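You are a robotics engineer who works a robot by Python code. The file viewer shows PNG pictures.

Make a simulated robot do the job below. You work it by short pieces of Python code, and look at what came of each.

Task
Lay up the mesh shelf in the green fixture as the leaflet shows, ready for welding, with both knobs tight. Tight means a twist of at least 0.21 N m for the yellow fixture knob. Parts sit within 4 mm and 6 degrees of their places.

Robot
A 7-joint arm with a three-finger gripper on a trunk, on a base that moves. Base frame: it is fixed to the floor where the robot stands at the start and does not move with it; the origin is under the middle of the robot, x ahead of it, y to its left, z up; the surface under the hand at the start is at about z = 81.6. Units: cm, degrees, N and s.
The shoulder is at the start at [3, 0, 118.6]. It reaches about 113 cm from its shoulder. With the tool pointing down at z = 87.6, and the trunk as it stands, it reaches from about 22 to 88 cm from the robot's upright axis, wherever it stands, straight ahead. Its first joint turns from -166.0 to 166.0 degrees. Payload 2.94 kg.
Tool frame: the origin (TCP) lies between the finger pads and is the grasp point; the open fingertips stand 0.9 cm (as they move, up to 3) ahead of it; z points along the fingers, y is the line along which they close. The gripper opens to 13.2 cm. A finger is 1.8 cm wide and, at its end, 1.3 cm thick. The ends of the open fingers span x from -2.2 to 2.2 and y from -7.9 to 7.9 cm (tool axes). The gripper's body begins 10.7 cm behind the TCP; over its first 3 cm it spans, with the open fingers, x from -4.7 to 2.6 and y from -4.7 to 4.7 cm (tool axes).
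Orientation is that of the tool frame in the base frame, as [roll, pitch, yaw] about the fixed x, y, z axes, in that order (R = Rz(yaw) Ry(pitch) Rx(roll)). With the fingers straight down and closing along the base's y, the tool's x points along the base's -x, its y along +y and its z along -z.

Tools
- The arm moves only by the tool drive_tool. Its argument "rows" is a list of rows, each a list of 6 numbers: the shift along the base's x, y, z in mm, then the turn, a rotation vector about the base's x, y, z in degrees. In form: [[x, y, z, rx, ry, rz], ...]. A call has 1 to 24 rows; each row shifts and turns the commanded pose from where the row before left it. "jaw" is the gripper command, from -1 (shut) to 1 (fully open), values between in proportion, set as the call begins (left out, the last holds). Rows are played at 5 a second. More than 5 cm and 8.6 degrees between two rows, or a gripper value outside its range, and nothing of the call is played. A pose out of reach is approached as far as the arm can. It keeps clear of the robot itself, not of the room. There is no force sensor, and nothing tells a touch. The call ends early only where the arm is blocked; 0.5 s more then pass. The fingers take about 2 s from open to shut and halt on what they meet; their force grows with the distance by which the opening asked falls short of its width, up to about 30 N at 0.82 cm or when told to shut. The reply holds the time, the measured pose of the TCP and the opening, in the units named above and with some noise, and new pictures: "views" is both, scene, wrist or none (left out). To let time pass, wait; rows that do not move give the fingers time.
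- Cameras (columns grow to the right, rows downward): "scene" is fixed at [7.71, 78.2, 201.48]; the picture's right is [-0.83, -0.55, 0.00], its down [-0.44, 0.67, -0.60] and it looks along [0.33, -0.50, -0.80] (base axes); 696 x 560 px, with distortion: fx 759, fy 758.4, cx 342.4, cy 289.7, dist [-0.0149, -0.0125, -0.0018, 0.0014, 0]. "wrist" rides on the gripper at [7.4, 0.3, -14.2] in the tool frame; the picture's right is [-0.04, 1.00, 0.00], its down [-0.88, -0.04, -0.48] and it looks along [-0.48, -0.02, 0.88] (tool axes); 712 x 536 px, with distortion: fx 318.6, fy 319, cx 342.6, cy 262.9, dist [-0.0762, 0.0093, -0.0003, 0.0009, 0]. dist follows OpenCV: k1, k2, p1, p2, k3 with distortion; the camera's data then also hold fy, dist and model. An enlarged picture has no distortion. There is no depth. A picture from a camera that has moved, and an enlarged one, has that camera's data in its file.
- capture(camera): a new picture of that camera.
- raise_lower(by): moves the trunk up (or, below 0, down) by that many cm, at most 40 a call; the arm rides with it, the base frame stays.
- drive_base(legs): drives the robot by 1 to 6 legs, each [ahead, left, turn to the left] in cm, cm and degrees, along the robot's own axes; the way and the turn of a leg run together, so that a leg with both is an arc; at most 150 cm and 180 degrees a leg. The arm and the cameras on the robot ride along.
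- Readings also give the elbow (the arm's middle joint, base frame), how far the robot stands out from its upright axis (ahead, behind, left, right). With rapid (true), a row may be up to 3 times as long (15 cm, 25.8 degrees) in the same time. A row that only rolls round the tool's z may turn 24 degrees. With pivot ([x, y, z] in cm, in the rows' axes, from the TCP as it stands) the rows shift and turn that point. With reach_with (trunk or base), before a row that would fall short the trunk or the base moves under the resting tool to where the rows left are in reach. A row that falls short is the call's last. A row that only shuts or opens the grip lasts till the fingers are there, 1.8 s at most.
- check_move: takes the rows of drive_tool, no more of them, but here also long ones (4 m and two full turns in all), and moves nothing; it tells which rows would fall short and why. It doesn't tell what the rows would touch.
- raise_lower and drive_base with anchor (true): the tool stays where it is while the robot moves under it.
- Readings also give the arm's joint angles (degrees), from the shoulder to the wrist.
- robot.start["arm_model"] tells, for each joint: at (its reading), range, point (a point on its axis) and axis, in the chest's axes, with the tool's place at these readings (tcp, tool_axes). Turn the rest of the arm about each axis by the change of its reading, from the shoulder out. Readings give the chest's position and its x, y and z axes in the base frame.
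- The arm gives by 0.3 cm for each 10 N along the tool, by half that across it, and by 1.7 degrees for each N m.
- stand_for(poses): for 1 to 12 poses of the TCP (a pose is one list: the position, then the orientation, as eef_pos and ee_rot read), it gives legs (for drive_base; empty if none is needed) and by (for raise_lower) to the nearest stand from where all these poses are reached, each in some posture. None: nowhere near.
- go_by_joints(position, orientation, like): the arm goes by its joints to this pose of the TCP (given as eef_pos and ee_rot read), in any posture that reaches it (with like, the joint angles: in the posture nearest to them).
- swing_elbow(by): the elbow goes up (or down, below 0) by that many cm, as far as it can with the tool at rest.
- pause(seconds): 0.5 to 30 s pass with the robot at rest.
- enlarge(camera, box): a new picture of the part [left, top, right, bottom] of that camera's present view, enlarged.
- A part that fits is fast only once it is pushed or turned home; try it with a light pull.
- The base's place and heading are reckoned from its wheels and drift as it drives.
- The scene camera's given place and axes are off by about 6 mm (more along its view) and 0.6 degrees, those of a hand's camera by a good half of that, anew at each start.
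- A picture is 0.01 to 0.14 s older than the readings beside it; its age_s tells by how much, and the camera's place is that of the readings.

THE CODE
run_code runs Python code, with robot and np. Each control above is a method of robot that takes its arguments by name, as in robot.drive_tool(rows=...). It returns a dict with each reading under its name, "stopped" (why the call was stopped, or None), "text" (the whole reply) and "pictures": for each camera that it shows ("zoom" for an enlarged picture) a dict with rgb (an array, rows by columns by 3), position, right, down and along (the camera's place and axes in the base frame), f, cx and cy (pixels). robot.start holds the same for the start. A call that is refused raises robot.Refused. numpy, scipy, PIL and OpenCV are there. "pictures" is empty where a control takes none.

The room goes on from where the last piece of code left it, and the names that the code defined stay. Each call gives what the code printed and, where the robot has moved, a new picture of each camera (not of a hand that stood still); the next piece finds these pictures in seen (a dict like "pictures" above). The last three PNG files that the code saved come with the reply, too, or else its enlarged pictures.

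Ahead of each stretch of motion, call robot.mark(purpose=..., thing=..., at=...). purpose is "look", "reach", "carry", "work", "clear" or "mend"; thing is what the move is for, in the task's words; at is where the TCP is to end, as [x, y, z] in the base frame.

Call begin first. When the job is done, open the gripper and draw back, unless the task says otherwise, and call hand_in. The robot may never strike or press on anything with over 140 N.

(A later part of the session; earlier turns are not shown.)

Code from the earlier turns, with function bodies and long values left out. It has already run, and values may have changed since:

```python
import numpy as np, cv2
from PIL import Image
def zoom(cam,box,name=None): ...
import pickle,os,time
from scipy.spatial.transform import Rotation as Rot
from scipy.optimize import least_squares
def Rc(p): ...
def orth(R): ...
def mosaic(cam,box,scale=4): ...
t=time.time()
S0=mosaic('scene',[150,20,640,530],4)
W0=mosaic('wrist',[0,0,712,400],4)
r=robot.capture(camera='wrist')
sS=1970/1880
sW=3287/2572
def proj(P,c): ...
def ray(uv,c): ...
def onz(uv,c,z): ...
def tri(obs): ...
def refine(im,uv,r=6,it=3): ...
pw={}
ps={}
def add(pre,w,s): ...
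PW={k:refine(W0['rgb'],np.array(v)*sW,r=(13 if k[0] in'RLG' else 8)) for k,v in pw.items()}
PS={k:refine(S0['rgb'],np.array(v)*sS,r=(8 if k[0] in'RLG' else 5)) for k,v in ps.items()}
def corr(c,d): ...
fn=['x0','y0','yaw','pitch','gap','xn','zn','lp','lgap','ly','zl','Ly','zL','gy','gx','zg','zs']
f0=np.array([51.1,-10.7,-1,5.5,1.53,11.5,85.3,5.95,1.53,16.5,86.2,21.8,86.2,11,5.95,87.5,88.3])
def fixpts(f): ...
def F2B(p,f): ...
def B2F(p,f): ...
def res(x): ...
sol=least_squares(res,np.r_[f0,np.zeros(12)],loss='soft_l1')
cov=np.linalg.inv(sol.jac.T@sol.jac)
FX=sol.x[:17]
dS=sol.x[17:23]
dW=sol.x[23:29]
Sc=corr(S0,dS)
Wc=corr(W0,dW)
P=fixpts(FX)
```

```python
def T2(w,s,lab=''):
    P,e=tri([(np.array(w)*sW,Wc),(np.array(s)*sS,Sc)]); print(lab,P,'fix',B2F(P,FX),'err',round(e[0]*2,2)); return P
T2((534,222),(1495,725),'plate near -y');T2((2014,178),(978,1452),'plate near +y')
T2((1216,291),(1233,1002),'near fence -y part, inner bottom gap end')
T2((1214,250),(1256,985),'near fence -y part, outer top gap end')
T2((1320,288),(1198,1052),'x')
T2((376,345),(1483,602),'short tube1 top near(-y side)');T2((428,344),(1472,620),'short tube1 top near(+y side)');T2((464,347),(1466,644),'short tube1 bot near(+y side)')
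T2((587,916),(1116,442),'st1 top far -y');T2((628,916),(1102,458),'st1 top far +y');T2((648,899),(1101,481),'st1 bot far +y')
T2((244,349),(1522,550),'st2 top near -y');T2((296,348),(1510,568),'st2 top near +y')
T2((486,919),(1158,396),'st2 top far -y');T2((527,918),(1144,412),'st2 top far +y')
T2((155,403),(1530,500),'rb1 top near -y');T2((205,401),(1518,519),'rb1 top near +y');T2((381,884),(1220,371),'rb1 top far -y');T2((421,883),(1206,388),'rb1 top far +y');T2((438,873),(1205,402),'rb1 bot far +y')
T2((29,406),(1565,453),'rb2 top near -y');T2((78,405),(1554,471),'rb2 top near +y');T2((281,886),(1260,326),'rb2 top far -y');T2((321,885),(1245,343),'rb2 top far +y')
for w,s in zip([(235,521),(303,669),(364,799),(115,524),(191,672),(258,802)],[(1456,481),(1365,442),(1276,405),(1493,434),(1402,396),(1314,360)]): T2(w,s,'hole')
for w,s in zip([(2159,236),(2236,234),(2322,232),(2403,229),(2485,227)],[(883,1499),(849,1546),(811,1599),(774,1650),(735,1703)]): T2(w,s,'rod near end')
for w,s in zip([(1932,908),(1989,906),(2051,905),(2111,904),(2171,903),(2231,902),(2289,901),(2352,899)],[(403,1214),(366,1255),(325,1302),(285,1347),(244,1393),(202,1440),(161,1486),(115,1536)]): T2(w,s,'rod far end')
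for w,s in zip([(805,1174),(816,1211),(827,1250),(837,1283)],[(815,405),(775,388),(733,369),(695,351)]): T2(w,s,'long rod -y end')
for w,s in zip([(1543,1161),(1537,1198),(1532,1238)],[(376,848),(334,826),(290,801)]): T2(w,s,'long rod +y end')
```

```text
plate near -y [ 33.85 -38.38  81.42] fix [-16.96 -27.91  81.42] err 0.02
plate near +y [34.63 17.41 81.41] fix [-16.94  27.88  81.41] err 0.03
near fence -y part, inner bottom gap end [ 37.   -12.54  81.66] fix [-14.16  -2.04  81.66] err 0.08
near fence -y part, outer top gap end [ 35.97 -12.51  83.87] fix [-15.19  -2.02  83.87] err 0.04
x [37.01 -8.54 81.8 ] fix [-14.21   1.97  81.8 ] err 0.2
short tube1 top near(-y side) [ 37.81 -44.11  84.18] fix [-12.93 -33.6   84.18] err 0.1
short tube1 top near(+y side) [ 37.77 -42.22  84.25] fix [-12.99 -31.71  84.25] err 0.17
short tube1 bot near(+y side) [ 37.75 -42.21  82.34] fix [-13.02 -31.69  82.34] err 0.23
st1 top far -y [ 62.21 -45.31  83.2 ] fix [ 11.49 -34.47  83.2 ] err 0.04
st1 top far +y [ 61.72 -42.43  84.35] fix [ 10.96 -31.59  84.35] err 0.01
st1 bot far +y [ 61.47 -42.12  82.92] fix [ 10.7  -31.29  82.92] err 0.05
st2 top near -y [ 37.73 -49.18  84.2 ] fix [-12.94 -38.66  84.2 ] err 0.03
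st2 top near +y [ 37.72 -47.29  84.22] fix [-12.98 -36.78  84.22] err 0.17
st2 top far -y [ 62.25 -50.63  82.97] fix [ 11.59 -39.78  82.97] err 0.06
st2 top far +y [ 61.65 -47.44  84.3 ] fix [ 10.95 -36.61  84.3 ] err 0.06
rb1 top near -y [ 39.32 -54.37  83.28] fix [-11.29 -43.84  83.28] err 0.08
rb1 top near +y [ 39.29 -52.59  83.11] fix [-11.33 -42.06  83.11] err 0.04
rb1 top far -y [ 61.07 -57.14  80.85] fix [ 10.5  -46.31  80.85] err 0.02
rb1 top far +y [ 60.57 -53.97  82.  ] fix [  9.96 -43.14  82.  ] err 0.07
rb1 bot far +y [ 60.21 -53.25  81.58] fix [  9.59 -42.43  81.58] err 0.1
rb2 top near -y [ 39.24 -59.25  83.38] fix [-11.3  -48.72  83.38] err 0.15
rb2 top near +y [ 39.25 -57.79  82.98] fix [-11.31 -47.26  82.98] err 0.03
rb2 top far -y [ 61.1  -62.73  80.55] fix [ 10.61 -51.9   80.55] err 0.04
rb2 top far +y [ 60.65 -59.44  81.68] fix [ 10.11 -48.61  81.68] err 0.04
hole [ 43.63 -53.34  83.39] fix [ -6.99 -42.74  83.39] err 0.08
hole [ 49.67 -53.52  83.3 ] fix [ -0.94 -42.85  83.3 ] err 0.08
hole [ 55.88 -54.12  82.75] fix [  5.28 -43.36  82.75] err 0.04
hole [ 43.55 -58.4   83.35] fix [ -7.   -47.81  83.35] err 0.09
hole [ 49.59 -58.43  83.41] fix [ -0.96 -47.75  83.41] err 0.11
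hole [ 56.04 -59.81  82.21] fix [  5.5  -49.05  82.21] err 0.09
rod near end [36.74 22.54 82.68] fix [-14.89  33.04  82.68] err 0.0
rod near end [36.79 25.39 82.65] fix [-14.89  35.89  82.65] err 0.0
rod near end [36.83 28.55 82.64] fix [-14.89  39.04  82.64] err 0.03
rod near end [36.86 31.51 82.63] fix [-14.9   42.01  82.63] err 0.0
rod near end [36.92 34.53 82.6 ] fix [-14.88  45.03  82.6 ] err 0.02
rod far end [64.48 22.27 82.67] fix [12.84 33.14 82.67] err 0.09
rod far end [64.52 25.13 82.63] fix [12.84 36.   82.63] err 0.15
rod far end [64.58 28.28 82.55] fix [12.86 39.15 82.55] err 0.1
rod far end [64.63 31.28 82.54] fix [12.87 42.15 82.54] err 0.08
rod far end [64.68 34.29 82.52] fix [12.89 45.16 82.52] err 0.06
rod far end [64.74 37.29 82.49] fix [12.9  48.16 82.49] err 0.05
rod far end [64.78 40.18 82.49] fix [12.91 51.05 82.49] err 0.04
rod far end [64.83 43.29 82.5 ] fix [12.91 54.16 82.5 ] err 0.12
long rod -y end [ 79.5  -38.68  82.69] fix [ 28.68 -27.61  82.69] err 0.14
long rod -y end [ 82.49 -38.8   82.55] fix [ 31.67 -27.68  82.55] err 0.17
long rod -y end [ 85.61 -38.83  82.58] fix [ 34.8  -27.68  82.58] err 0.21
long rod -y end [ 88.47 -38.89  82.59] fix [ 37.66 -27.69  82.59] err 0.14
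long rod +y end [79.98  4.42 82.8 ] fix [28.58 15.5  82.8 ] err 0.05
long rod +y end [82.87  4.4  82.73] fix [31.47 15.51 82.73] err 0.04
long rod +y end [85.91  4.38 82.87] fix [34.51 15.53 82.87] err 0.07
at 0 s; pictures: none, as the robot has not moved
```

```python
def crop(c,box,name,k=3,s=1.0,pts=None,lines=None,step=50):
    l,t,r,b=[int(round(v*s)) for v in box]
    im=c['rgb']; H,W=im.shape[:2]; l=max(l,0);t=max(t,0);r=min(r,W);b=min(b,H)
    o=cv2.resize(im[t:b,l:r],None,fx=k,fy=k,interpolation=cv2.INTER_CUBIC).copy()
    tf=lambda p:((np.array(p,float)-[l,t]+0.5)*k-0.5)
    for x in range((l//step+1)*step,r,step):
        X=int(tf((x,0))[0]); cv2.line(o,(X,0),(X,8),(255,255,0),1); cv2.putText(o,str(x),(X-15,22),0,0.4,(255,255,0),1)
    for y in range((t//step+1)*step,b,step):
        Y=int(tf((0,y))[1]); cv2.line(o,(0,Y),(8,Y),(255,255,0),1); cv2.putText(o,str(y),(10,Y+4),0,0.4,(255,255,0),1)
    if lines is not None:
        for a,bb in lines:
            A,B=tf(proj(a,c)[0]),tf(proj(bb,c)[0])
            cv2.line(o,tuple((A*16).astype(int).tolist()),tuple((B*16).astype(int).tolist()),(255,0,255),1,cv2.LINE_AA,4)
    if pts is not None:
        for p in proj(pts,c):
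            cv2.circle(o,tuple((tf(p)*16).astype(int).tolist()),32,(255,0,0),-1,cv2.LINE_AA,4)
    Image.fromarray(o).save(name); return o
for uv in[(805,209),(1652,338)]: print(onz(np.array(uv)*sS,Sc,82.0))
a=zoom('scene',[440,255,500,305],'a.png')
b=zoom('scene',[385,110,475,183],'b.png')
c=zoom('scene',[555,88,605,128],'c.png')
p0=np.array(robot.start['eef_pos'])
for tgt,rz in[((88.5,-17,85),90),((88.5,-17,85),-90),((85.5,-17,85),-90),((50,43.5,85),0),((38,-10,85),90),((82,-62,84),0)]:
    d=(np.array(tgt)-p0)*10
    print(tgt,robot.check_move(rows=[[d[0],d[1],d[2],0,0,rz]])['text'])
```

```text
[[ 90.67 -55.04  82.  ]]
[[ 39.38 -73.62  82.  ]]
(88.5, -17, 85) would fall short: row 1 (row 1: the arm is stretched; short by 0.9 cm and 2.0 degrees; no clear posture reaches the last pose from here; it does with the base 10.0 cm ahead and 0.0 to the left; it does with the tool turned by [0.0, -30.0, 0.0] degrees about the base axes; with reach_with the robot looks for a place from which the rows are in reach)
(88.5, -17, 85) would fall short: row 1 (row 1: the arm is stretched; short by 0.9 cm and 2.0 degrees; no clear posture reaches the last pose from here; it does with the base 10.0 cm ahead and 0.0 to the left; it does with the tool turned by [0.0, -30.0, 0.0] degrees about the base axes; with reach_with the robot looks for a place from which the rows are in reach)
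(85.5, -17, 85) every row is in reach
(50, 43.5, 85) every row is in reach
(38, -10, 85) every row is in reach
(82, -62, 84) would fall short: row 1 (row 1: the arm is stretched; short by 16.4 cm and 0.0 degrees; no clear posture reaches the last pose from here; it does with the base 30.0 cm ahead and 0.0 to the left; with reach_with the robot looks for a place from which the rows are in reach)
at 0 s; pictures: scene, wrist, a.png, b.png, c.png
```

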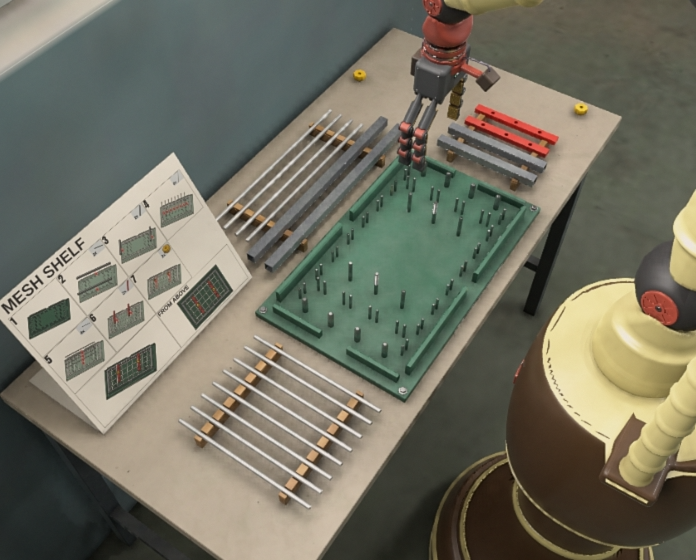

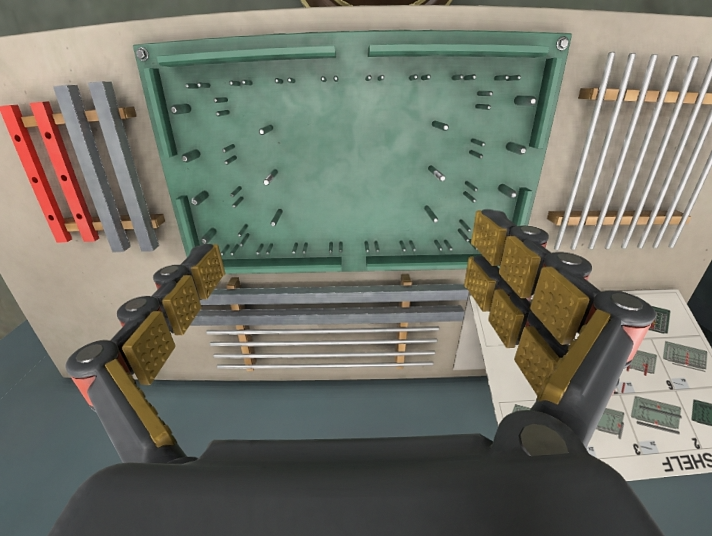

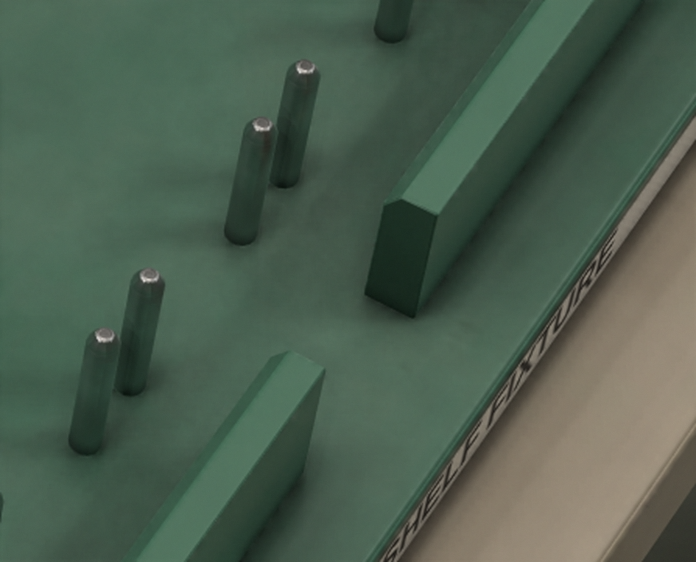

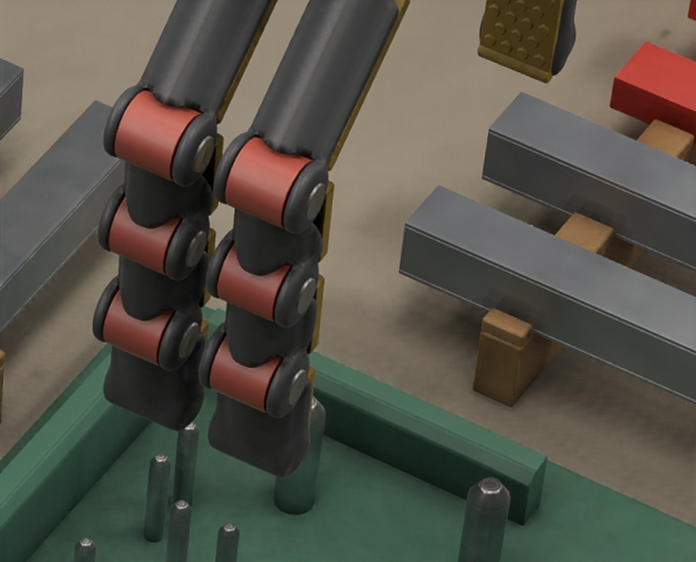

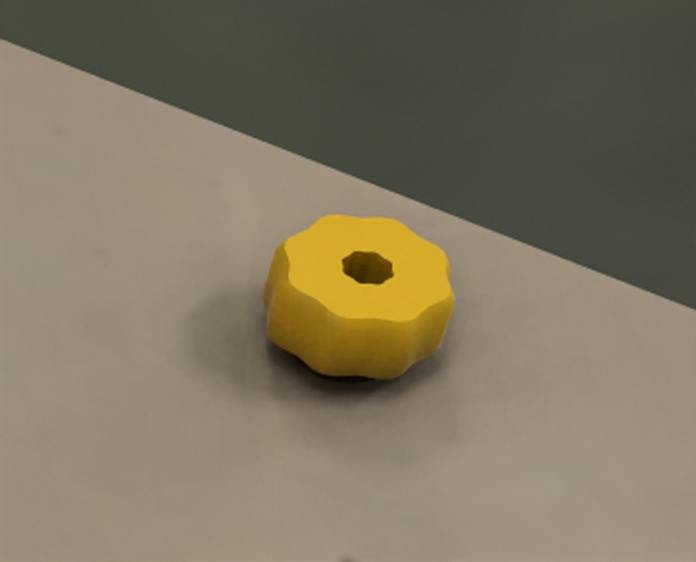

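```python
ac=corr(a,dS)
def onplane(uv,c,P0,n):
    d=ray(uv,c); t=((np.array(P0)-c['position'])@n)/(d@n); return c['position']+d*t[:,None]
print('fence bottom',B2F(onz([(365,294),(415,318)],ac,81.42),FX))
vdir=F2B([0,1,0],FX)-F2B([0,0,0],FX); udir=F2B([1,0,0],FX)-F2B([0,0,0],FX)
print('fence profile',B2F(onplane([(365,294),(384,206),(401,197),(437,215),(415,318)],ac,F2B([0,-2.0,0],FX),vdir),FX))
print('other part top',B2F(onz([(290,350),(326,368)],ac,83.9),FX))
from scipy.ndimage import map_coordinates,gaussian_filter
def prep(c):
    if 'sm' not in c: c['sm']=gaussian_filter(c['rgb'].astype(np.float32),(1,1,0))
    return c['sm']
def edge_search(c,A,B,n=30,rng=8,avg=5,minG=2.0,mask=None):
    """find image edge points near the projection of 3D segment A-B; returns list of (t,uv,strength)"""
    sm=prep(c); ts=np.linspace(0,1,n); P=np.array(A)[None]+(np.array(B)-np.array(A))[None]*ts[:,None]
    q=(P-c['position'])@Rc(c).T; ok=q[:,2]>3
    uv=proj(P,c); out=[]
    if ok.sum()<2: return out
    d=uv[ok][-1]-uv[ok][0]; d/=np.linalg.norm(d); nn=np.array([-d[1],d[0]])
    s=np.arange(-rng-1,rng+1.01,0.5); H,W=sm.shape[:2]
    for t,p,o in zip(ts,uv,ok):
        if not o or not(rng+avg+3<p[0]<W-rng-avg-3 and rng+avg+3<p[1]<H-rng-avg-3): continue
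        g=p[None,None]+s[:,None,None]*nn+np.arange(-avg,avg+1)[None,:,None]*d
        pr=np.stack([map_coordinates(sm[...,k],[g[...,1],g[...,0]],order=1).mean(1) for k in range(3)],1)
        if pr.sum(1).min()<3: continue
        G=np.linalg.norm(pr[2:]-pr[:-2],axis=1); i=int(np.argmax(G[1:-1]))+1
        if G[i]<minG: continue
        den=G[i-1]-2*G[i]+G[i+1]; off=0.5*(G[i-1]-G[i+1])/den if den<0 else 0
        out.append((t,p+(s[i+1]+0.5*np.clip(off,-1,1))*nn,G[i]))
    return out
def boxlines(c,R,sz):
    import itertools
    V={s:np.array(c)+R@(np.array(s)*np.array(sz)/2) for s in itertools.product((-1,1),repeat=3)}
    return [(V[a],V[b]) for a in V for b in V if sum(x!=y for x,y in zip(a,b))==1 and a<b]
Rz=lambda d:Rot.from_euler('z',d,degrees=True).as_matrix()
# long tubes
for nm,uv in dict(t1=[(443,934),(471,950),(949,401)],t2=[(374,898),(403,913),(886,372),(912,385)]).items():
    print(nm,onz(np.array(uv)*sS,Sc,84.22))
print(onz(np.array([(900,1036),(1600,1022),(900,1057),(1600,1041),(900,1104),(1600,1088),(900,1122),(1600,1107)])*sW,Wc,84.22))
o=crop(S0,[340,820,640,1000],'a.png',3,sS); o=crop(S0,[780,330,1000,500],'b.png',4,sS); o=crop(W0,[740,980,1700,1320],'c.png',1.3,sW)
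```

```text
fence bottom [[-14.15  -2.16  81.42]
 [-15.14  -2.19  81.42]]
fence profile [[-14.2   -2.    81.63]
 [-14.18  -2.    84.16]
 [-14.45  -2.    84.6 ]
 [-15.16  -2.    84.6 ]
 [-15.2   -2.    81.67]]
other part top [[-14.28   1.52  83.9 ]
 [-14.98   1.51  83.9 ]]
t1 [[ 72.61   8.04  84.22]
 [ 70.76   8.09  84.22]
 [ 71.95 -41.88  84.22]]
t2 [[ 77.08   8.1   84.22]
 [ 75.19   8.07  84.22]
 [ 76.52 -42.02  84.22]
 [ 74.57 -41.88  84.22]]
[[ 69.22 -30.57  84.22]
 [ 69.64   5.87  84.22]
 [ 70.53 -30.83  84.22]
 [ 70.82   6.03  84.22]
 [ 73.59 -31.45  84.22]
 [ 73.85   6.43  84.22]
 [ 74.81 -31.69  84.22]
 [ 75.13   6.61  84.22]]
at 0 s; pictures: a.png, b.png, c.png
```

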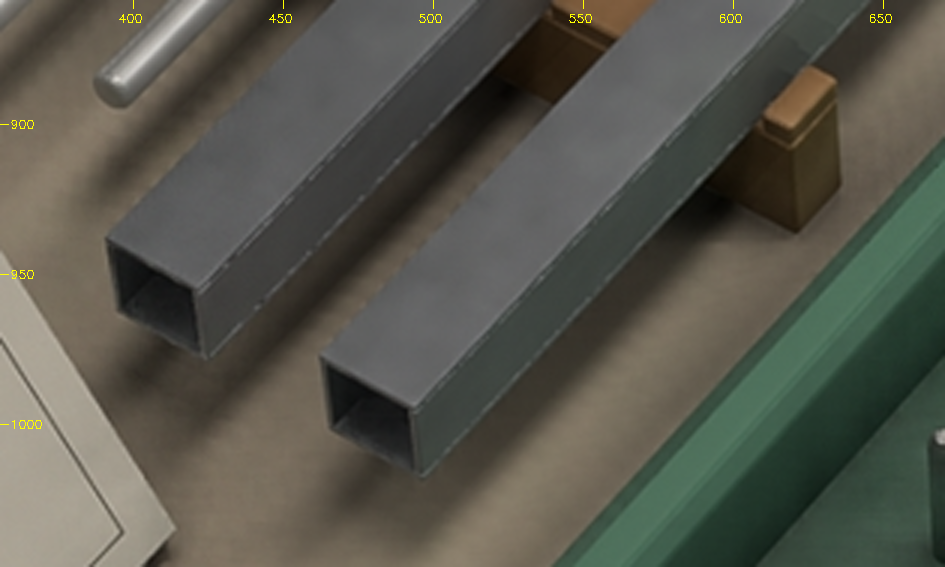

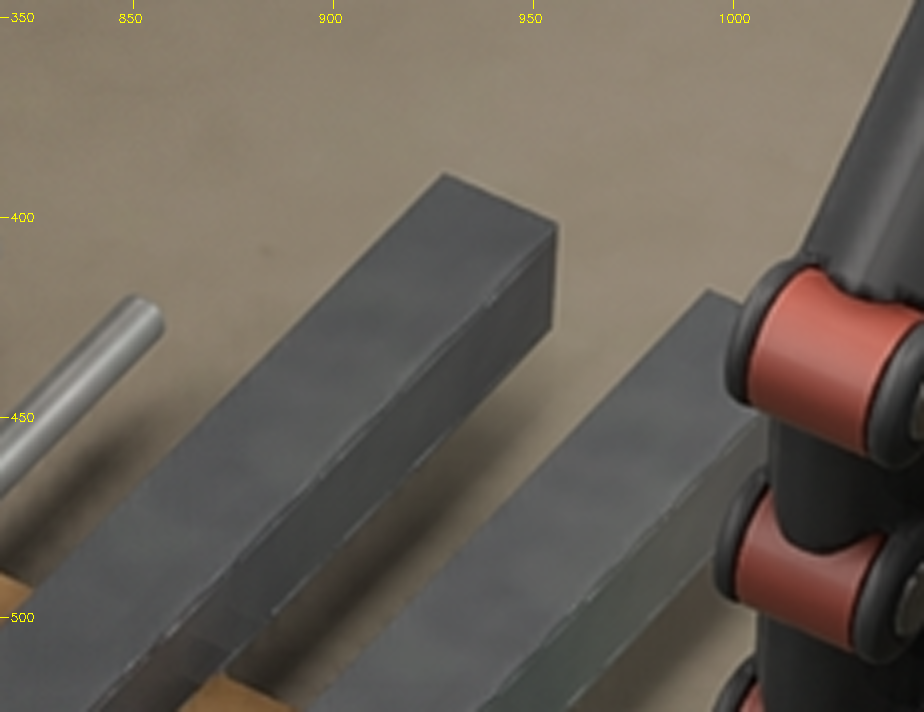

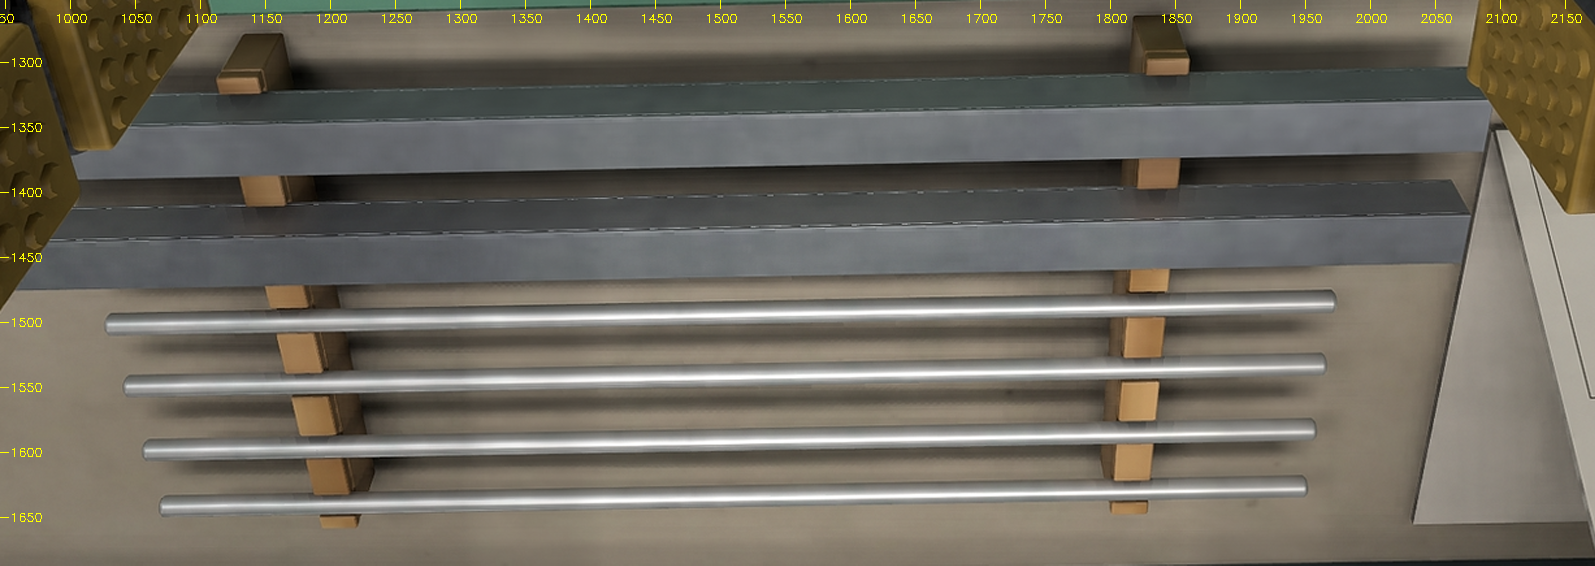

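```python
for i in range(4):
    r=robot.capture(camera='wrist'); p=r['pictures']['wrist']; print({k:v for k,v in r.items() if k not in('pictures','text')}, [np.round(p[k],4).tolist() for k in('position','right','along')])
from scipy.spatial.transform import Slerp
RD=Rot.from_matrix(np.diag([-1.,1.,-1.]))
def ori(yaw,tilt=None):
    r=Rot.from_euler('z',yaw,degrees=True)*RD
    return r if tilt is None else Rot.from_rotvec(tilt,degrees=True)*r
def meas(r): return np.array(r['eef_pos'],float),Rot.from_euler('xyz',r['ee_rot'],degrees=True)
class St: pass
st=St(); st.p,st.R=np.array(robot.start['eef_pos']),ori(0); st.last=robot.start; st.log=[]
def jawfor(w): return float(np.clip(w/13.2*2-1,-1,1))
def plan(wps,R1=None,v=22.,acc=35.,blend=4.,w=38.,rot=(0,1),vend=None,dend=0.,vstart=None,dstart=0.,rv=None):
    """smooth rows from the commanded pose through wps (corners rounded); rotation spread over the fraction rot of the way"""
    P=[st.p]+[np.array(x,float) for x in wps]
    pts=[P[0]]
    for i in range(1,len(P)-1):
        d0=P[i]-P[i-1]; d1=P[i+1]-P[i]; l0,l1=np.linalg.norm(d0),np.linalg.norm(d1)
        bl=blend[i-1] if np.ndim(blend) else blend
        b0,b1=(bl if np.ndim(bl) else (bl,bl))
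        b0=min(b0,l0*(0.95 if i==1 else .5)); b1=min(b1,l1*(0.95 if i==len(P)-2 else .5))
        A=P[i]-d0/l0*b0; B=P[i]+d1/l1*b1
        for t in np.linspace(0,1,30): pts.append((1-t)**2*A+2*t*(1-t)*P[i]+t*t*B)
    pts.append(P[-1]); pts=np.array(pts)
    s=np.r_[0,np.cumsum(np.linalg.norm(np.diff(pts,axis=0),axis=1)+1e-9)]
    L=s[-1]; N=600; f=np.linspace(0,1,N)
    X=np.stack([np.interp(f*L,s,pts[:,k]) for k in range(3)],1)
    if rv is None: rv=np.zeros(3) if R1 is None else (R1*st.R.inv()).as_rotvec(degrees=True)
    rv=np.array(rv,float); g=np.clip((f-rot[0])/(rot[1]-rot[0]),0,1); g=0.5*g+0.5*g*g*(3-2*g)
    ang=np.linalg.norm(rv)
    ds=np.maximum(np.maximum(np.diff(f)*L,np.diff(g)*ang*v/w),1e-7)
    vm=np.full(N,v); sl=f*L
    if vend: vm[sl>=L-dend]=vend
    if vstart: vm[sl<=dstart]=vstart
    vm[0]=vm[-1]=0.0
    for i in range(1,N): vm[i]=min(vm[i],np.sqrt(vm[i-1]**2+2*acc*ds[i-1]))
    for i in range(N-2,-1,-1): vm[i]=min(vm[i],np.sqrt(vm[i+1]**2+2*acc*ds[i]))
    T=np.r_[0,np.cumsum(2*ds/(vm[1:]+vm[:-1]))]
    n=max(1,int(np.ceil(T[-1]/0.2))); tt=np.linspace(0,T[-1],n+1)
    Xs=np.stack([np.interp(tt,T,X[:,k]) for k in range(3)],1); gs=np.interp(tt,T,g)
    return np.c_[np.diff(Xs,axis=0)*10,np.diff(gs)[:,None]*rv[None]]
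def play(rows,jaw=None,views='none',quiet=False,**kw):
    rows=np.array(rows,float)
    for i in range(0,len(rows),24):
        ch=rows[i:i+24]; k=dict(kw)
        if jaw is not None and i==0: k['jaw']=jaw
        r=robot.drive_tool(rows=np.round(ch,4).tolist(),views=views if i+24>=len(rows) else 'none',**k)
        for x in ch: st.p=st.p+x[:3]/10; st.R=Rot.from_rotvec(x[3:],degrees=True)*st.R
        st.last=r
        if r['stopped']: print('STOPPED',r['text']); break
    p,R=meas(r); st.log.append((st.p.copy(),st.R,r['eef_pos'],r['ee_rot'],r['joint angles'],r['finger_gap']))
    if not quiet: print('t',r['time'],'n',len(rows),'cmd',st.p,'meas-cmd',p-st.p,(R*st.R.inv()).as_rotvec(degrees=True),'gap',r['finger_gap'],'j',r['joint angles'],'base',r['robot x, y, heading'],r['chest position'])
    if r['stopped']: raise RuntimeError('stopped')
    return r
rows=plan([(71.3,-16.9,98)],ori(89.3)); print(rows)
```

```text
{'stopped': None, 'taken': ''} [[41.37, -11.65, 128.01], [0.0423, 0.9991, -0.0008], [0.4743, -0.0207, -0.8801]]
{'stopped': None, 'taken': ''} [[41.37, -11.65, 128.01], [0.0423, 0.9991, -0.0008], [0.4743, -0.0207, -0.8801]]
{'stopped': None, 'taken': ''} [[41.37, -11.65, 128.01], [0.0423, 0.9991, -0.0008], [0.4743, -0.0207, -0.8801]]
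{'stopped': None, 'taken': ''} [[41.37, -11.65, 128.01], [0.0423, 0.9991, -0.0008], [0.4743, -0.0207, -0.8801]]
[[  5.48  -1.19  -3.85   0.     0.     1.17]
 [ 13.69  -2.96  -9.61   0.     0.     3.58]
 [ 18.04  -3.9  -12.66   0.     0.     5.96]
 [ 18.96  -4.1  -13.31   0.     0.     7.52]
 [ 16.97  -3.67 -11.91   0.     0.     7.55]
 [ 15.87  -3.43 -11.14   0.     0.     7.55]
 [ 15.32  -3.31 -10.75   0.     0.     7.55]
 [ 15.15  -3.28 -10.63   0.     0.     7.55]
 [ 15.32  -3.31 -10.75   0.     0.     7.55]
 [ 15.87  -3.43 -11.14   0.     0.     7.55]
 [ 16.97  -3.67 -11.91   0.     0.     7.55]
 [ 18.96  -4.1  -13.31   0.     0.     7.52]
 [ 18.04  -3.9  -12.66   0.     0.     5.96]
 [ 13.69  -2.96  -9.61   0.     0.     3.58]
 [  5.48  -1.19  -3.85   0.     0.     1.17]]
at 0 s; pictures: none, as the robot has not moved
```

```python
robot.mark(purpose='reach',thing='long tube',at=[71.3,-16.9,86.3])
r=play(plan([(71.3,-16.9,95)],ori(89.3)),jaw=jawfor(3.2),views='both')
print(r['text'])
```

```text
t 4.4 n 15 cmd [ 71.3 -16.9  95. ] meas-cmd [-0.32  0.09  0.24] [0.1 0.1 0. ] gap 3.2 j [14.1, 37.2, 19.9, 71.4, 0.2, 51.2, -103.6] base [0.05, -0.34, -0.1] [0.79, -0.16, 118.52]
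time: 4.4
eef_pos: [70.98, -16.81, 95.24]
ee_rot: [179.9, 0.1, -90.7]
finger_gap: 3.2
joint angles: [14.1, 37.2, 19.9, 71.4, 0.2, 51.2, -103.6]
elbow: [36.61, -8.57, 145.39]
joints allow a turn about the tool's z of: [270.0, -70.0]
trunk travel left (down, up): [-25.0, 29.0]
robot x, y, heading: [0.05, -0.34, -0.1]
stands out: [77.0, 27.0, 27.1, 27.0]
chest position: [0.79, -0.16, 118.52]
chest axes: [[1.0, 0.0, -0.0058], [0.0, 1.0, 0.0004], [0.0058, -0.0004, 1.0]]
at 4 s; pictures: scene, wrist
```

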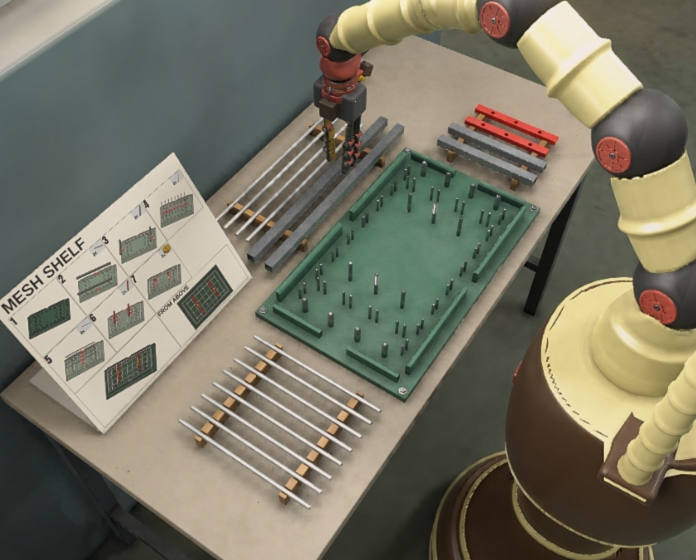

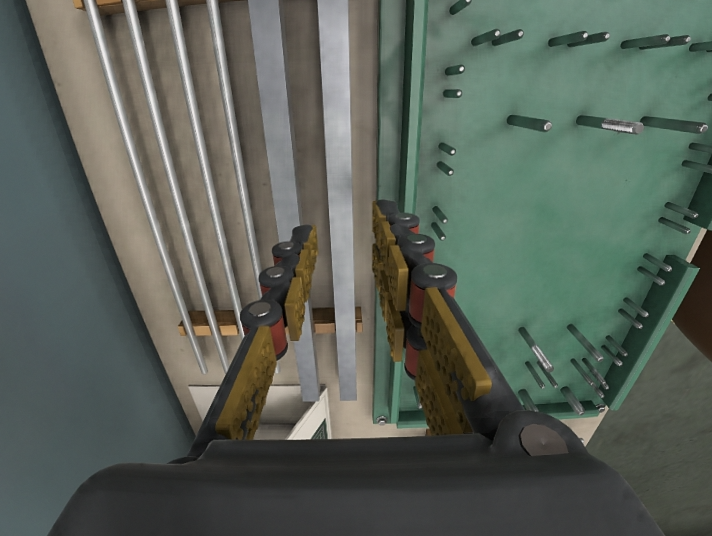

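```python
views=[dict(c=W0,p=np.array(robot.start['eef_pos']),R=meas(robot.start)[1],obs=PW)]
W1=mosaic('wrist',[60,0,712,450],3.5)
W1['tcp'],W1['Rt']=meas(st.last)
Image.fromarray(W1['rgb']).save('W1.png')
z1=zoom('scene',[295,95,395,185],'a.png')
print(W1['rgb'].shape)
```

```text
(1832, 2612, 3)
at 4 s; pictures: a.png
```

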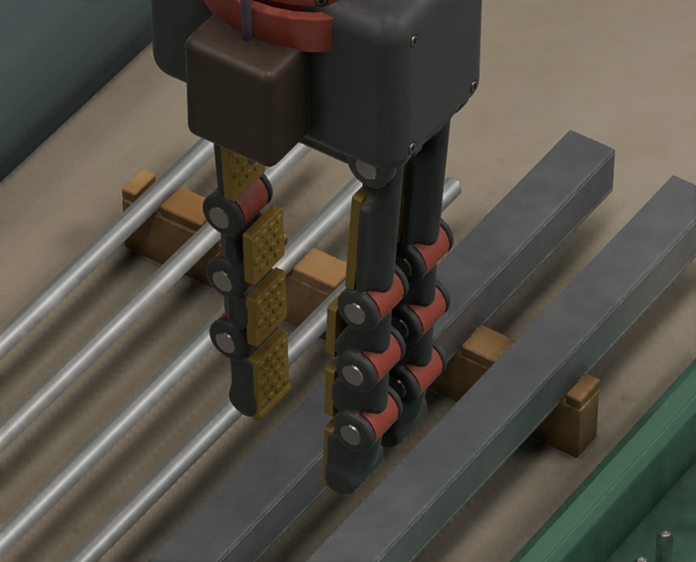

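View /workdir/runs/start0/W1.png

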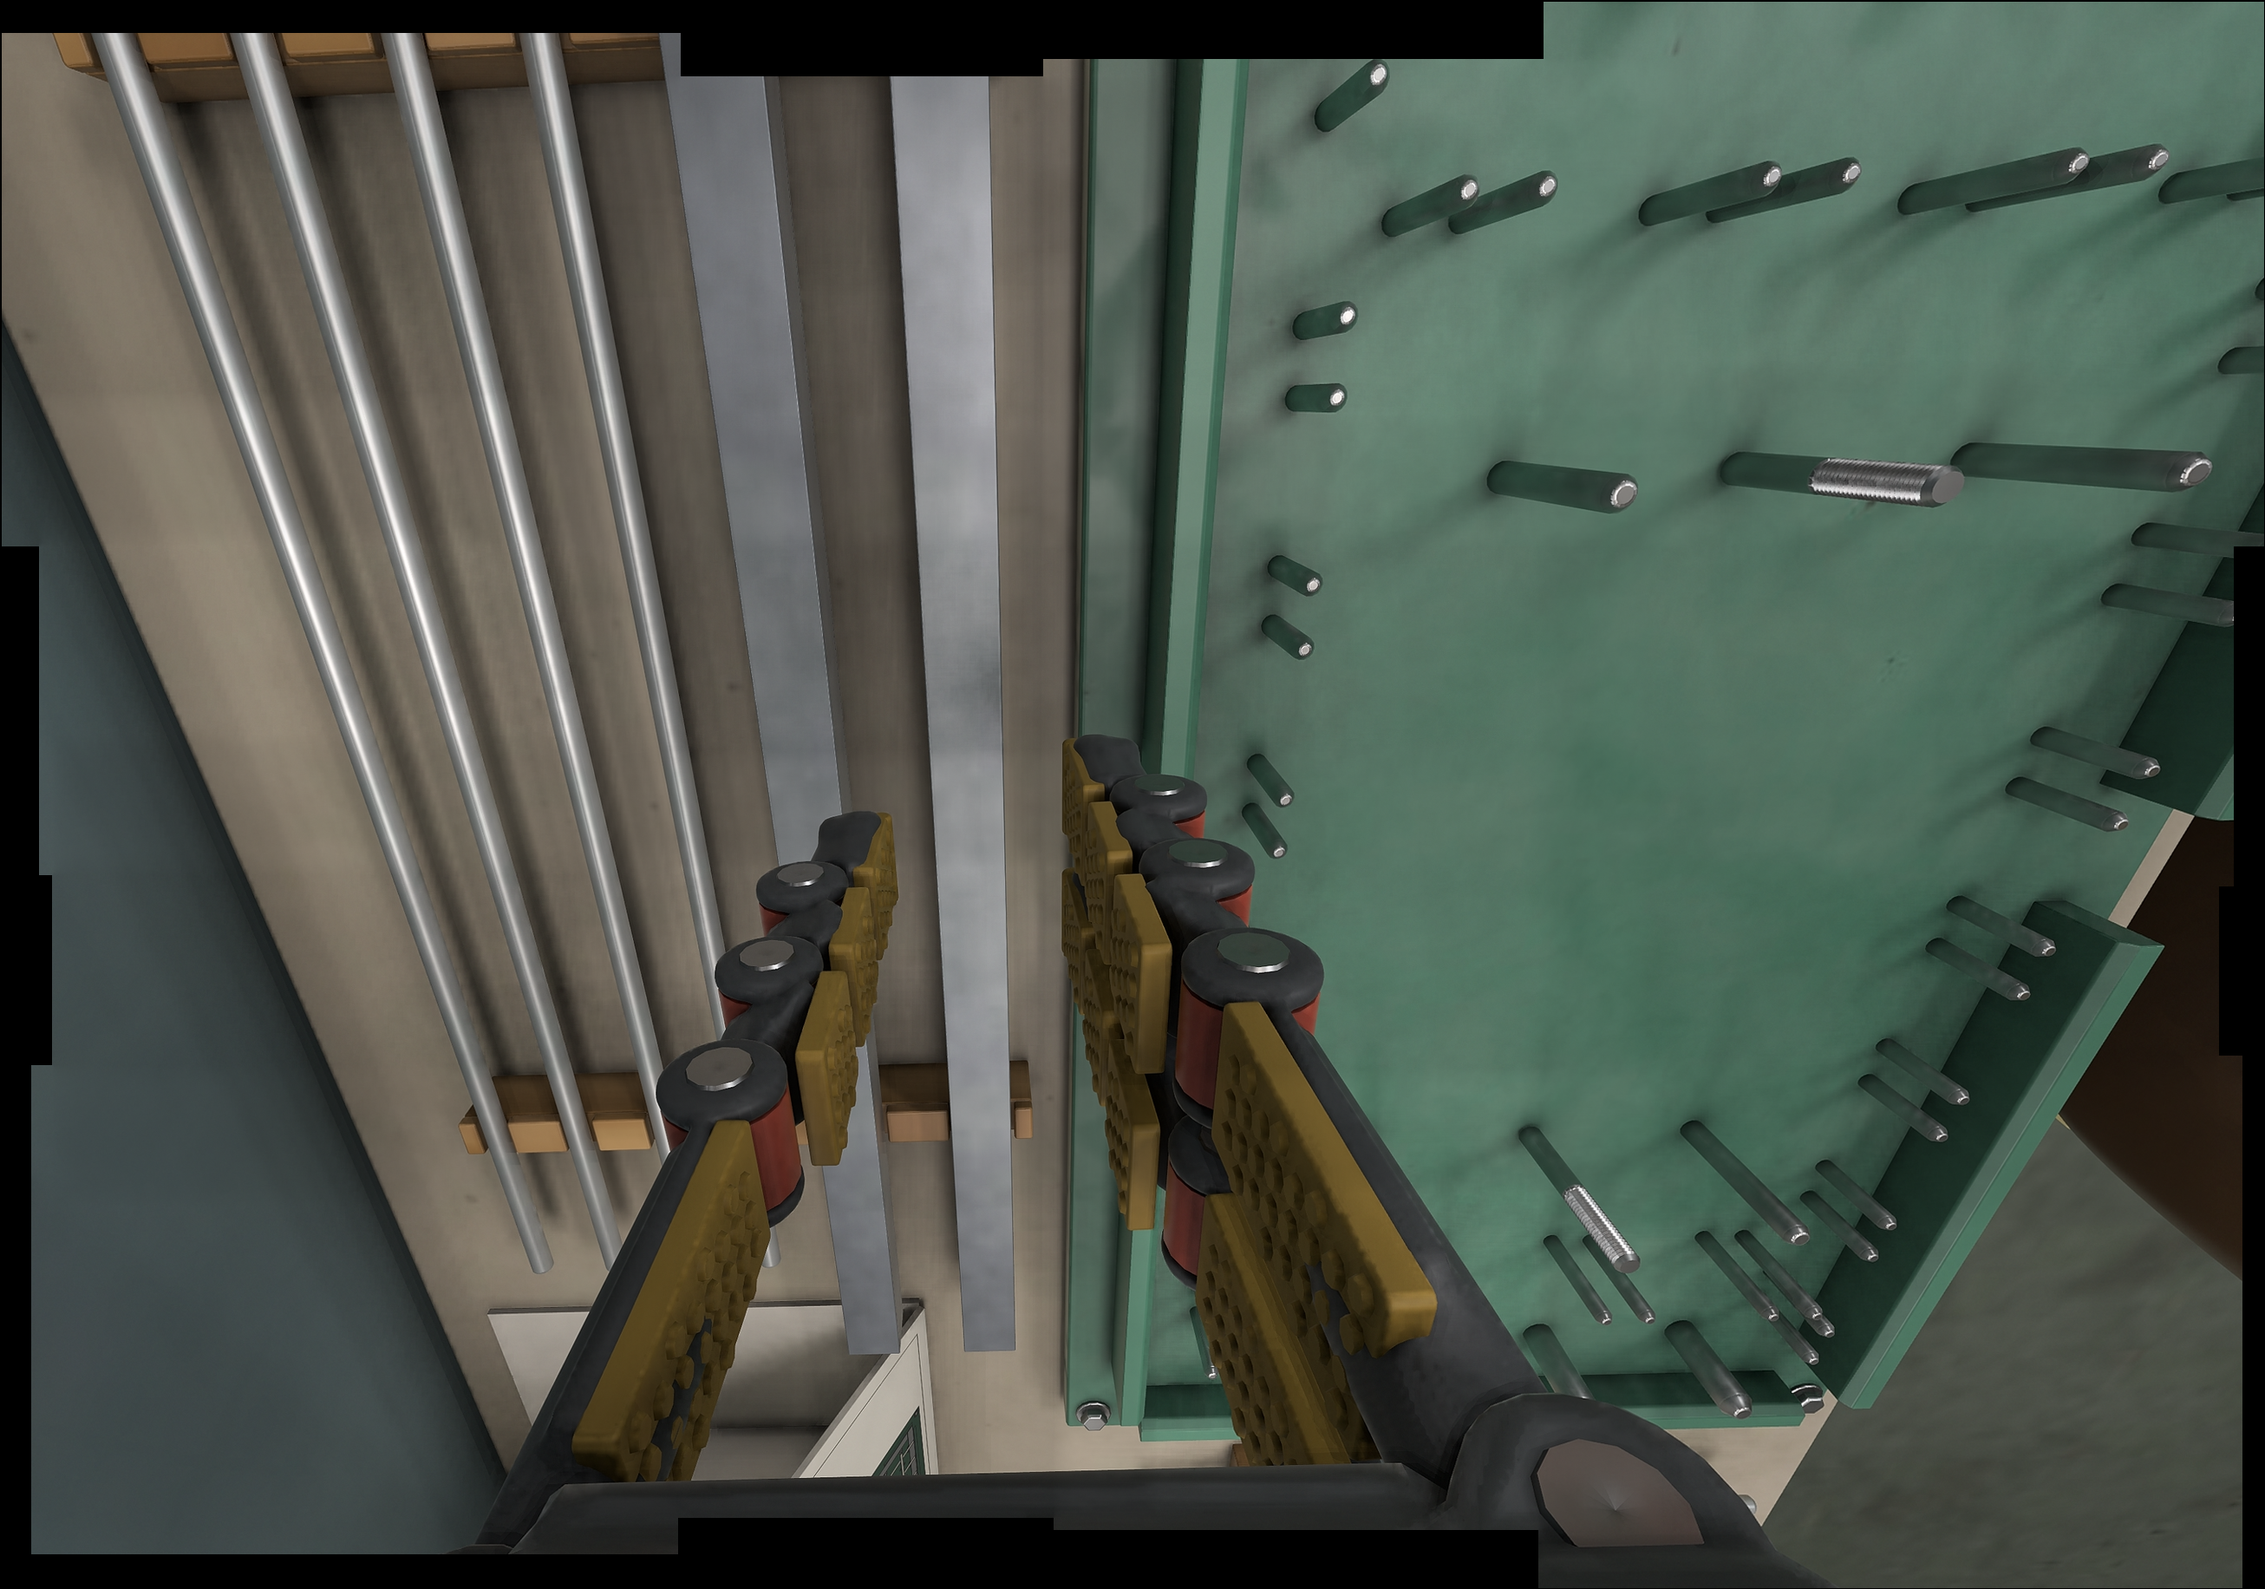

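```python
s1=2612/2296
cl=np.array([(1397,75),(1366,320),(1355,403),(1331,593),(1323,658),(1303,810),(1296,863),(1490,192),(1569,188),(1798,178),(1877,175),(2108,165),(2189,161),(1646,500),(1973,492),(2227,477),(2182,778),(2150,833),(2076,961),(2051,1007),(1989,1112),(1967,1149),(1916,1240),(1897,1272),(1824,1253),(1651,1280),(1628,1336),(1672,1336),(1797,1333),(1841,1332),(1853,1349),(1838,1377),(1765,1428)])*s1
P=fixpts(FX); keys=list(P); W1c=corr(W1,dW); pr=proj([P[k] for k in keys],W1c)
obs1={}
for u in cl:
    d=np.linalg.norm(pr-u,axis=1); i=d.argmin(); obs1[keys[i]]=u; print(keys[i],u-pr[i],end='; ')
def pnp(c,obs,FXx=None,prior=0):
    P=fixpts(FX if FXx is None else FXx); X=np.array([P[k] for k in obs]); U=np.array(list(obs.values()))
    f=lambda d:np.r_[(proj(X,corr(c,d))-U).ravel(),prior*d/np.array([.3,.3,.3,.3,.3,.3])]
    s=least_squares(f,np.zeros(6),loss='soft_l1'); return s.x,np.sqrt(np.mean(s.fun**2)),s.fun[:-6].reshape(-1,2)
d,e,rr=pnp(W1,obs1); print('\n',d,e,'dW',dW); print(corr(W1,d)['position']-W1['position'], Wc['position']-W0['position'])
print(dict(zip(obs1,np.round(rr,1).tolist())))
```

```text
f1 [11.49  3.65]; f2 [11.06  2.81]; f3 [10.35  2.48]; f4 [10.11  1.48]; f5 [10.32  0.68]; f6 [9.19 0.07]; f7 [ 8.76 -0.1 ]; r7 [11.6   2.42]; r6 [10.64  1.73]; r5 [10.56  1.42]; r4 [8.63 1.91]; r3 [8.02 1.72]; r2 [7.37 1.11]; G2 [12.38  0.98]; G1 [ 7.16 -0.25]; G0 [11.23 -0.67]; n6 [ 6.02 -4.38]; n7 [ 5.43 -4.07]; n8 [ 5.13 -4.32]; n9 [ 6.17 -3.25]; n10 [ 5.31 -4.96]; n11 [ 4.97 -5.8 ]; n12 [ 5.75 -4.51]; n13 [ 5.12 -4.59]; G3 [ 8.72 -2.55]; G4 [ 7.66 -5.21]; l3 [ 6.77 -4.35]; l2 [ 6.98 -3.22]; l1 [ 6.53 -3.42]; l0 [ 6.45 -3.43]; n14 [ 5.34 -4.42]; n15 [ 6.33 -3.96]; L0 [ 8.55 -2.51]; 
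 [-0.32 -0.12 -0.1  -0.13  0.1  -0.11] 0.9318914562275539 dW [-0.01 -0.07 -0.04 -0.07  0.02 -0.31]
[ 0.31 -0.17  0.03] [-0.08 -0.01 -0.  ]
{'f1': [-0.1, -0.4], 'f2': [-0.2, -0.6], 'f3': [0.3, -0.7], 'f4': [0.2, -0.4], 'f5': [-0.2, 0.1], 'f6': [0.6, 0.2], 'f7': [0.9, 0.1], 'r7': [-0.4, 0.2], 'r6': [0.2, 0.7], 'r5': [-0.9, 0.4], 'r4': [0.6, -0.3], 'r3': [-0.1, -0.6], 'r2': [-0.0, -0.2], 'G2': [-1.9, -0.1], 'G1': [2.1, 0.3], 'G0': [-4.2, -0.2], 'n6': [-0.6, 1.5], 'n7': [0.1, 1.0], 'n8': [0.5, 0.8], 'n9': [-0.5, -0.4], 'n10': [0.5, 1.0], 'n11': [0.8, 1.8], 'n12': [0.1, 0.2], 'n13': [0.8, 0.2], 'G3': [-1.6, -1.3], 'G4': [0.7, 2.1], 'l3': [0.6, 0.9], 'l2': [0.2, -0.4], 'l1': [0.0, -0.7], 'l0': [-0.1, -0.9], 'n14': [0.6, -0.1], 'n15': [-0.4, -0.6], 'L0': [-2.1, -1.9]}
at 4 s; pictures: none, as the robot has not moved
```

```python
zb=b  # scene zoom at start
fobs=[] # (view name, state, side(y sign), finger centre sign, face sign, joint idx, uv)
for j,uv in enumerate([(811,885),(777,967),(729,1081)]): fobs.append(('W1',1,-1,0,1,j,np.array(uv)*s1))
for j,uv in enumerate([(1180,795),(1214,864),(1271,964)]): fobs.append(('W1',1,1,1,1,j,np.array(uv)*s1))
for j,uv in enumerate([(683,977),(569,1089),(397,1254)]): fobs.append(('W0',0,-1,0,1,j,np.array(uv)*sW))
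for j,uv in enumerate([(1843,847),(1978,940),(2184,1084)]): fobs.append(('W0',0,1,1,1,j,np.array(uv)*sW))
for j,uv in enumerate([(224,341),(221,279),(218,217)]): fobs.append(('z1',1,-1,0,-1,j,np.array(uv)))
for j,uv in enumerate([(350,435),(352,375),(356,313)]): fobs.append(('z1',1,1,-1,-1,j,np.array(uv)))
for j,uv in enumerate([(297,384),(300,288),(311,197)]): fobs.append(('zb',0,1,1,1,j,np.array(uv)))
W0['tcp'],W0['Rt']=meas(robot.start)
for k in('G0','G1','G2','G3','G4','L0'): obs1.pop(k,None)
WV=[(W0,PW),(W1,obs1)]
def camof(c,dw,e):
    """wrist camera with mount error dw and tool pose error e (base axes, about the TCP)"""
    q=corr(c,dw); Re=Rot.from_rotvec(e[3:],degrees=True).as_matrix()
    q['position']=c['tcp']+e[:3]+Re@(q['position']-c['tcp'])
    for k in('right','down','along'): q[k]=Re@q[k]
    return q
def res(x,sp=0.1,sr=0.1,show=False):
    f=x[:17]; ds=x[17:23]; dw=x[23:29]; E=x[29:41].reshape(2,6); fj=x[41:53].reshape(2,3,2); hw=x[53:56]; P=fixpts(f)
    cs=corr(S0,ds); cams=dict(z1=corr(z1,ds),zb=corr(zb,ds),W0=camof(W0,dw,E[0]),W1=camof(W1,dw,E[1]))
    r=[(proj([P[k] for k in PS],cs)-np.array(list(PS.values()))).ravel()/0.8]
    for n,(c,o) in zip(('W0','W1'),WV): r.append((proj([P[k] for k in o],cams[n])-np.array(list(o.values()))).ravel()/0.8)
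    for vn,s,side,fc,face,j,uv in fobs:
        c=WV[s][0]; pt=np.array([fc*1.3+face*hw[j],side*fj[s,j,0],fj[s,j,1]])
        Pb=c['tcp']+E[s,:3]+(Rot.from_rotvec(E[s,3:],degrees=True)*c['Rt']).apply(pt)
        r.append((proj(Pb,cams[vn])[0]-uv)/2.0)
        if show: print(vn,side,j,r[-1]*2)
    r+=[ds/np.array([.4,.4,.8,.4,.4,.4]),dw/np.array([.2,.2,.3,.25,.25,.25]),(E/np.array([sp]*3+[sr]*3)).ravel()]
    return np.concatenate(r)
x0=np.r_[FX,dS,dW,np.zeros(12),[7.5,-2,7.5,-4.5,7.5,-7,2.5,0,2.5,-2.5,2.5,-5],[1,1,1]]
sol=least_squares(res,x0,loss='soft_l1'); x=sol.x; sd=np.sqrt(np.diag(np.linalg.inv(sol.jac.T@sol.jac)))
print(dict(zip(fn,np.round(x[:17],3).tolist()))); print(sd[:17]); print('dS',x[17:23],'dW',x[23:29],sd[23:29]); print('E',x[29:41].reshape(2,6)); print(x[41:53].reshape(2,3,2),x[53:56]); _=res(x,show=True)
o=crop(W1,[820,720,1200,1000],'a.png',2.2,s1)
z1b=zoom('scene',[320,140,370,180],'b.png')
```

```text
{'x0': 51.037, 'y0': -10.774, 'yaw': -0.993, 'pitch': 5.618, 'gap': 1.568, 'xn': 11.646, 'zn': 84.538, 'lp': 6.005, 'lgap': 1.554, 'ly': 16.842, 'zl': 85.364, 'Ly': 22.377, 'zL': 85.213, 'gy': 11.243, 'gx': 6.01, 'zg': 86.794, 'zs': 87.81}
[0.09 0.11 0.12 0.02 0.01 0.04 0.34 0.02 0.01 0.07 0.33 0.09 0.34 0.04 0.03 0.33 0.33]
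dS [-0.47  0.11 -0.1  -0.12  0.18  0.15] dW [-0.15 -0.13 -0.19 -0.03 -0.15 -0.  ] [0.03 0.15 0.26 0.1  0.11 0.06]
E [[ 0.03  0.08 -0.01  0.04  0.07  0.13]
 [-0.04 -0.12  0.01  0.12  0.12 -0.  ]]
[[[ 7.85 -2.3 ]
  [ 7.95 -4.87]
  [ 8.02 -7.47]]

 [[ 2.88 -0.21]
  [ 2.94 -2.74]
  [ 3.   -5.29]]] [1.19 1.15 1.15]
W1 -1 0 [ 1.18 -0.11]
W1 -1 1 [1.98 0.24]
W1 -1 2 [2.05 0.79]
W1 1 0 [ 2.02 -2.5 ]
W1 1 1 [ 7.23 -0.59]
W1 1 2 [ 6.64 -0.73]
W0 -1 0 [-1.43  0.77]
W0 -1 1 [-3.    0.13]
W0 -1 2 [-1.28 -0.02]
W0 1 0 [-1.86  0.36]
W0 1 1 [-2.41  1.46]
W0 1 2 [-1.21  1.05]
z1 -1 0 [ 0.27 -0.16]
z1 -1 1 [0.94 1.29]
z1 -1 2 [0.93 0.98]
z1 1 0 [-0.66 -2.13]
z1 1 1 [-0.41 -1.14]
z1 1 2 [-2.35  0.25]
zb 1 0 [-0.41  0.79]
zb 1 1 [3.4  6.94]
zb 1 2 [1.29 3.35]
at 4 s; pictures: a.png, b.png
```

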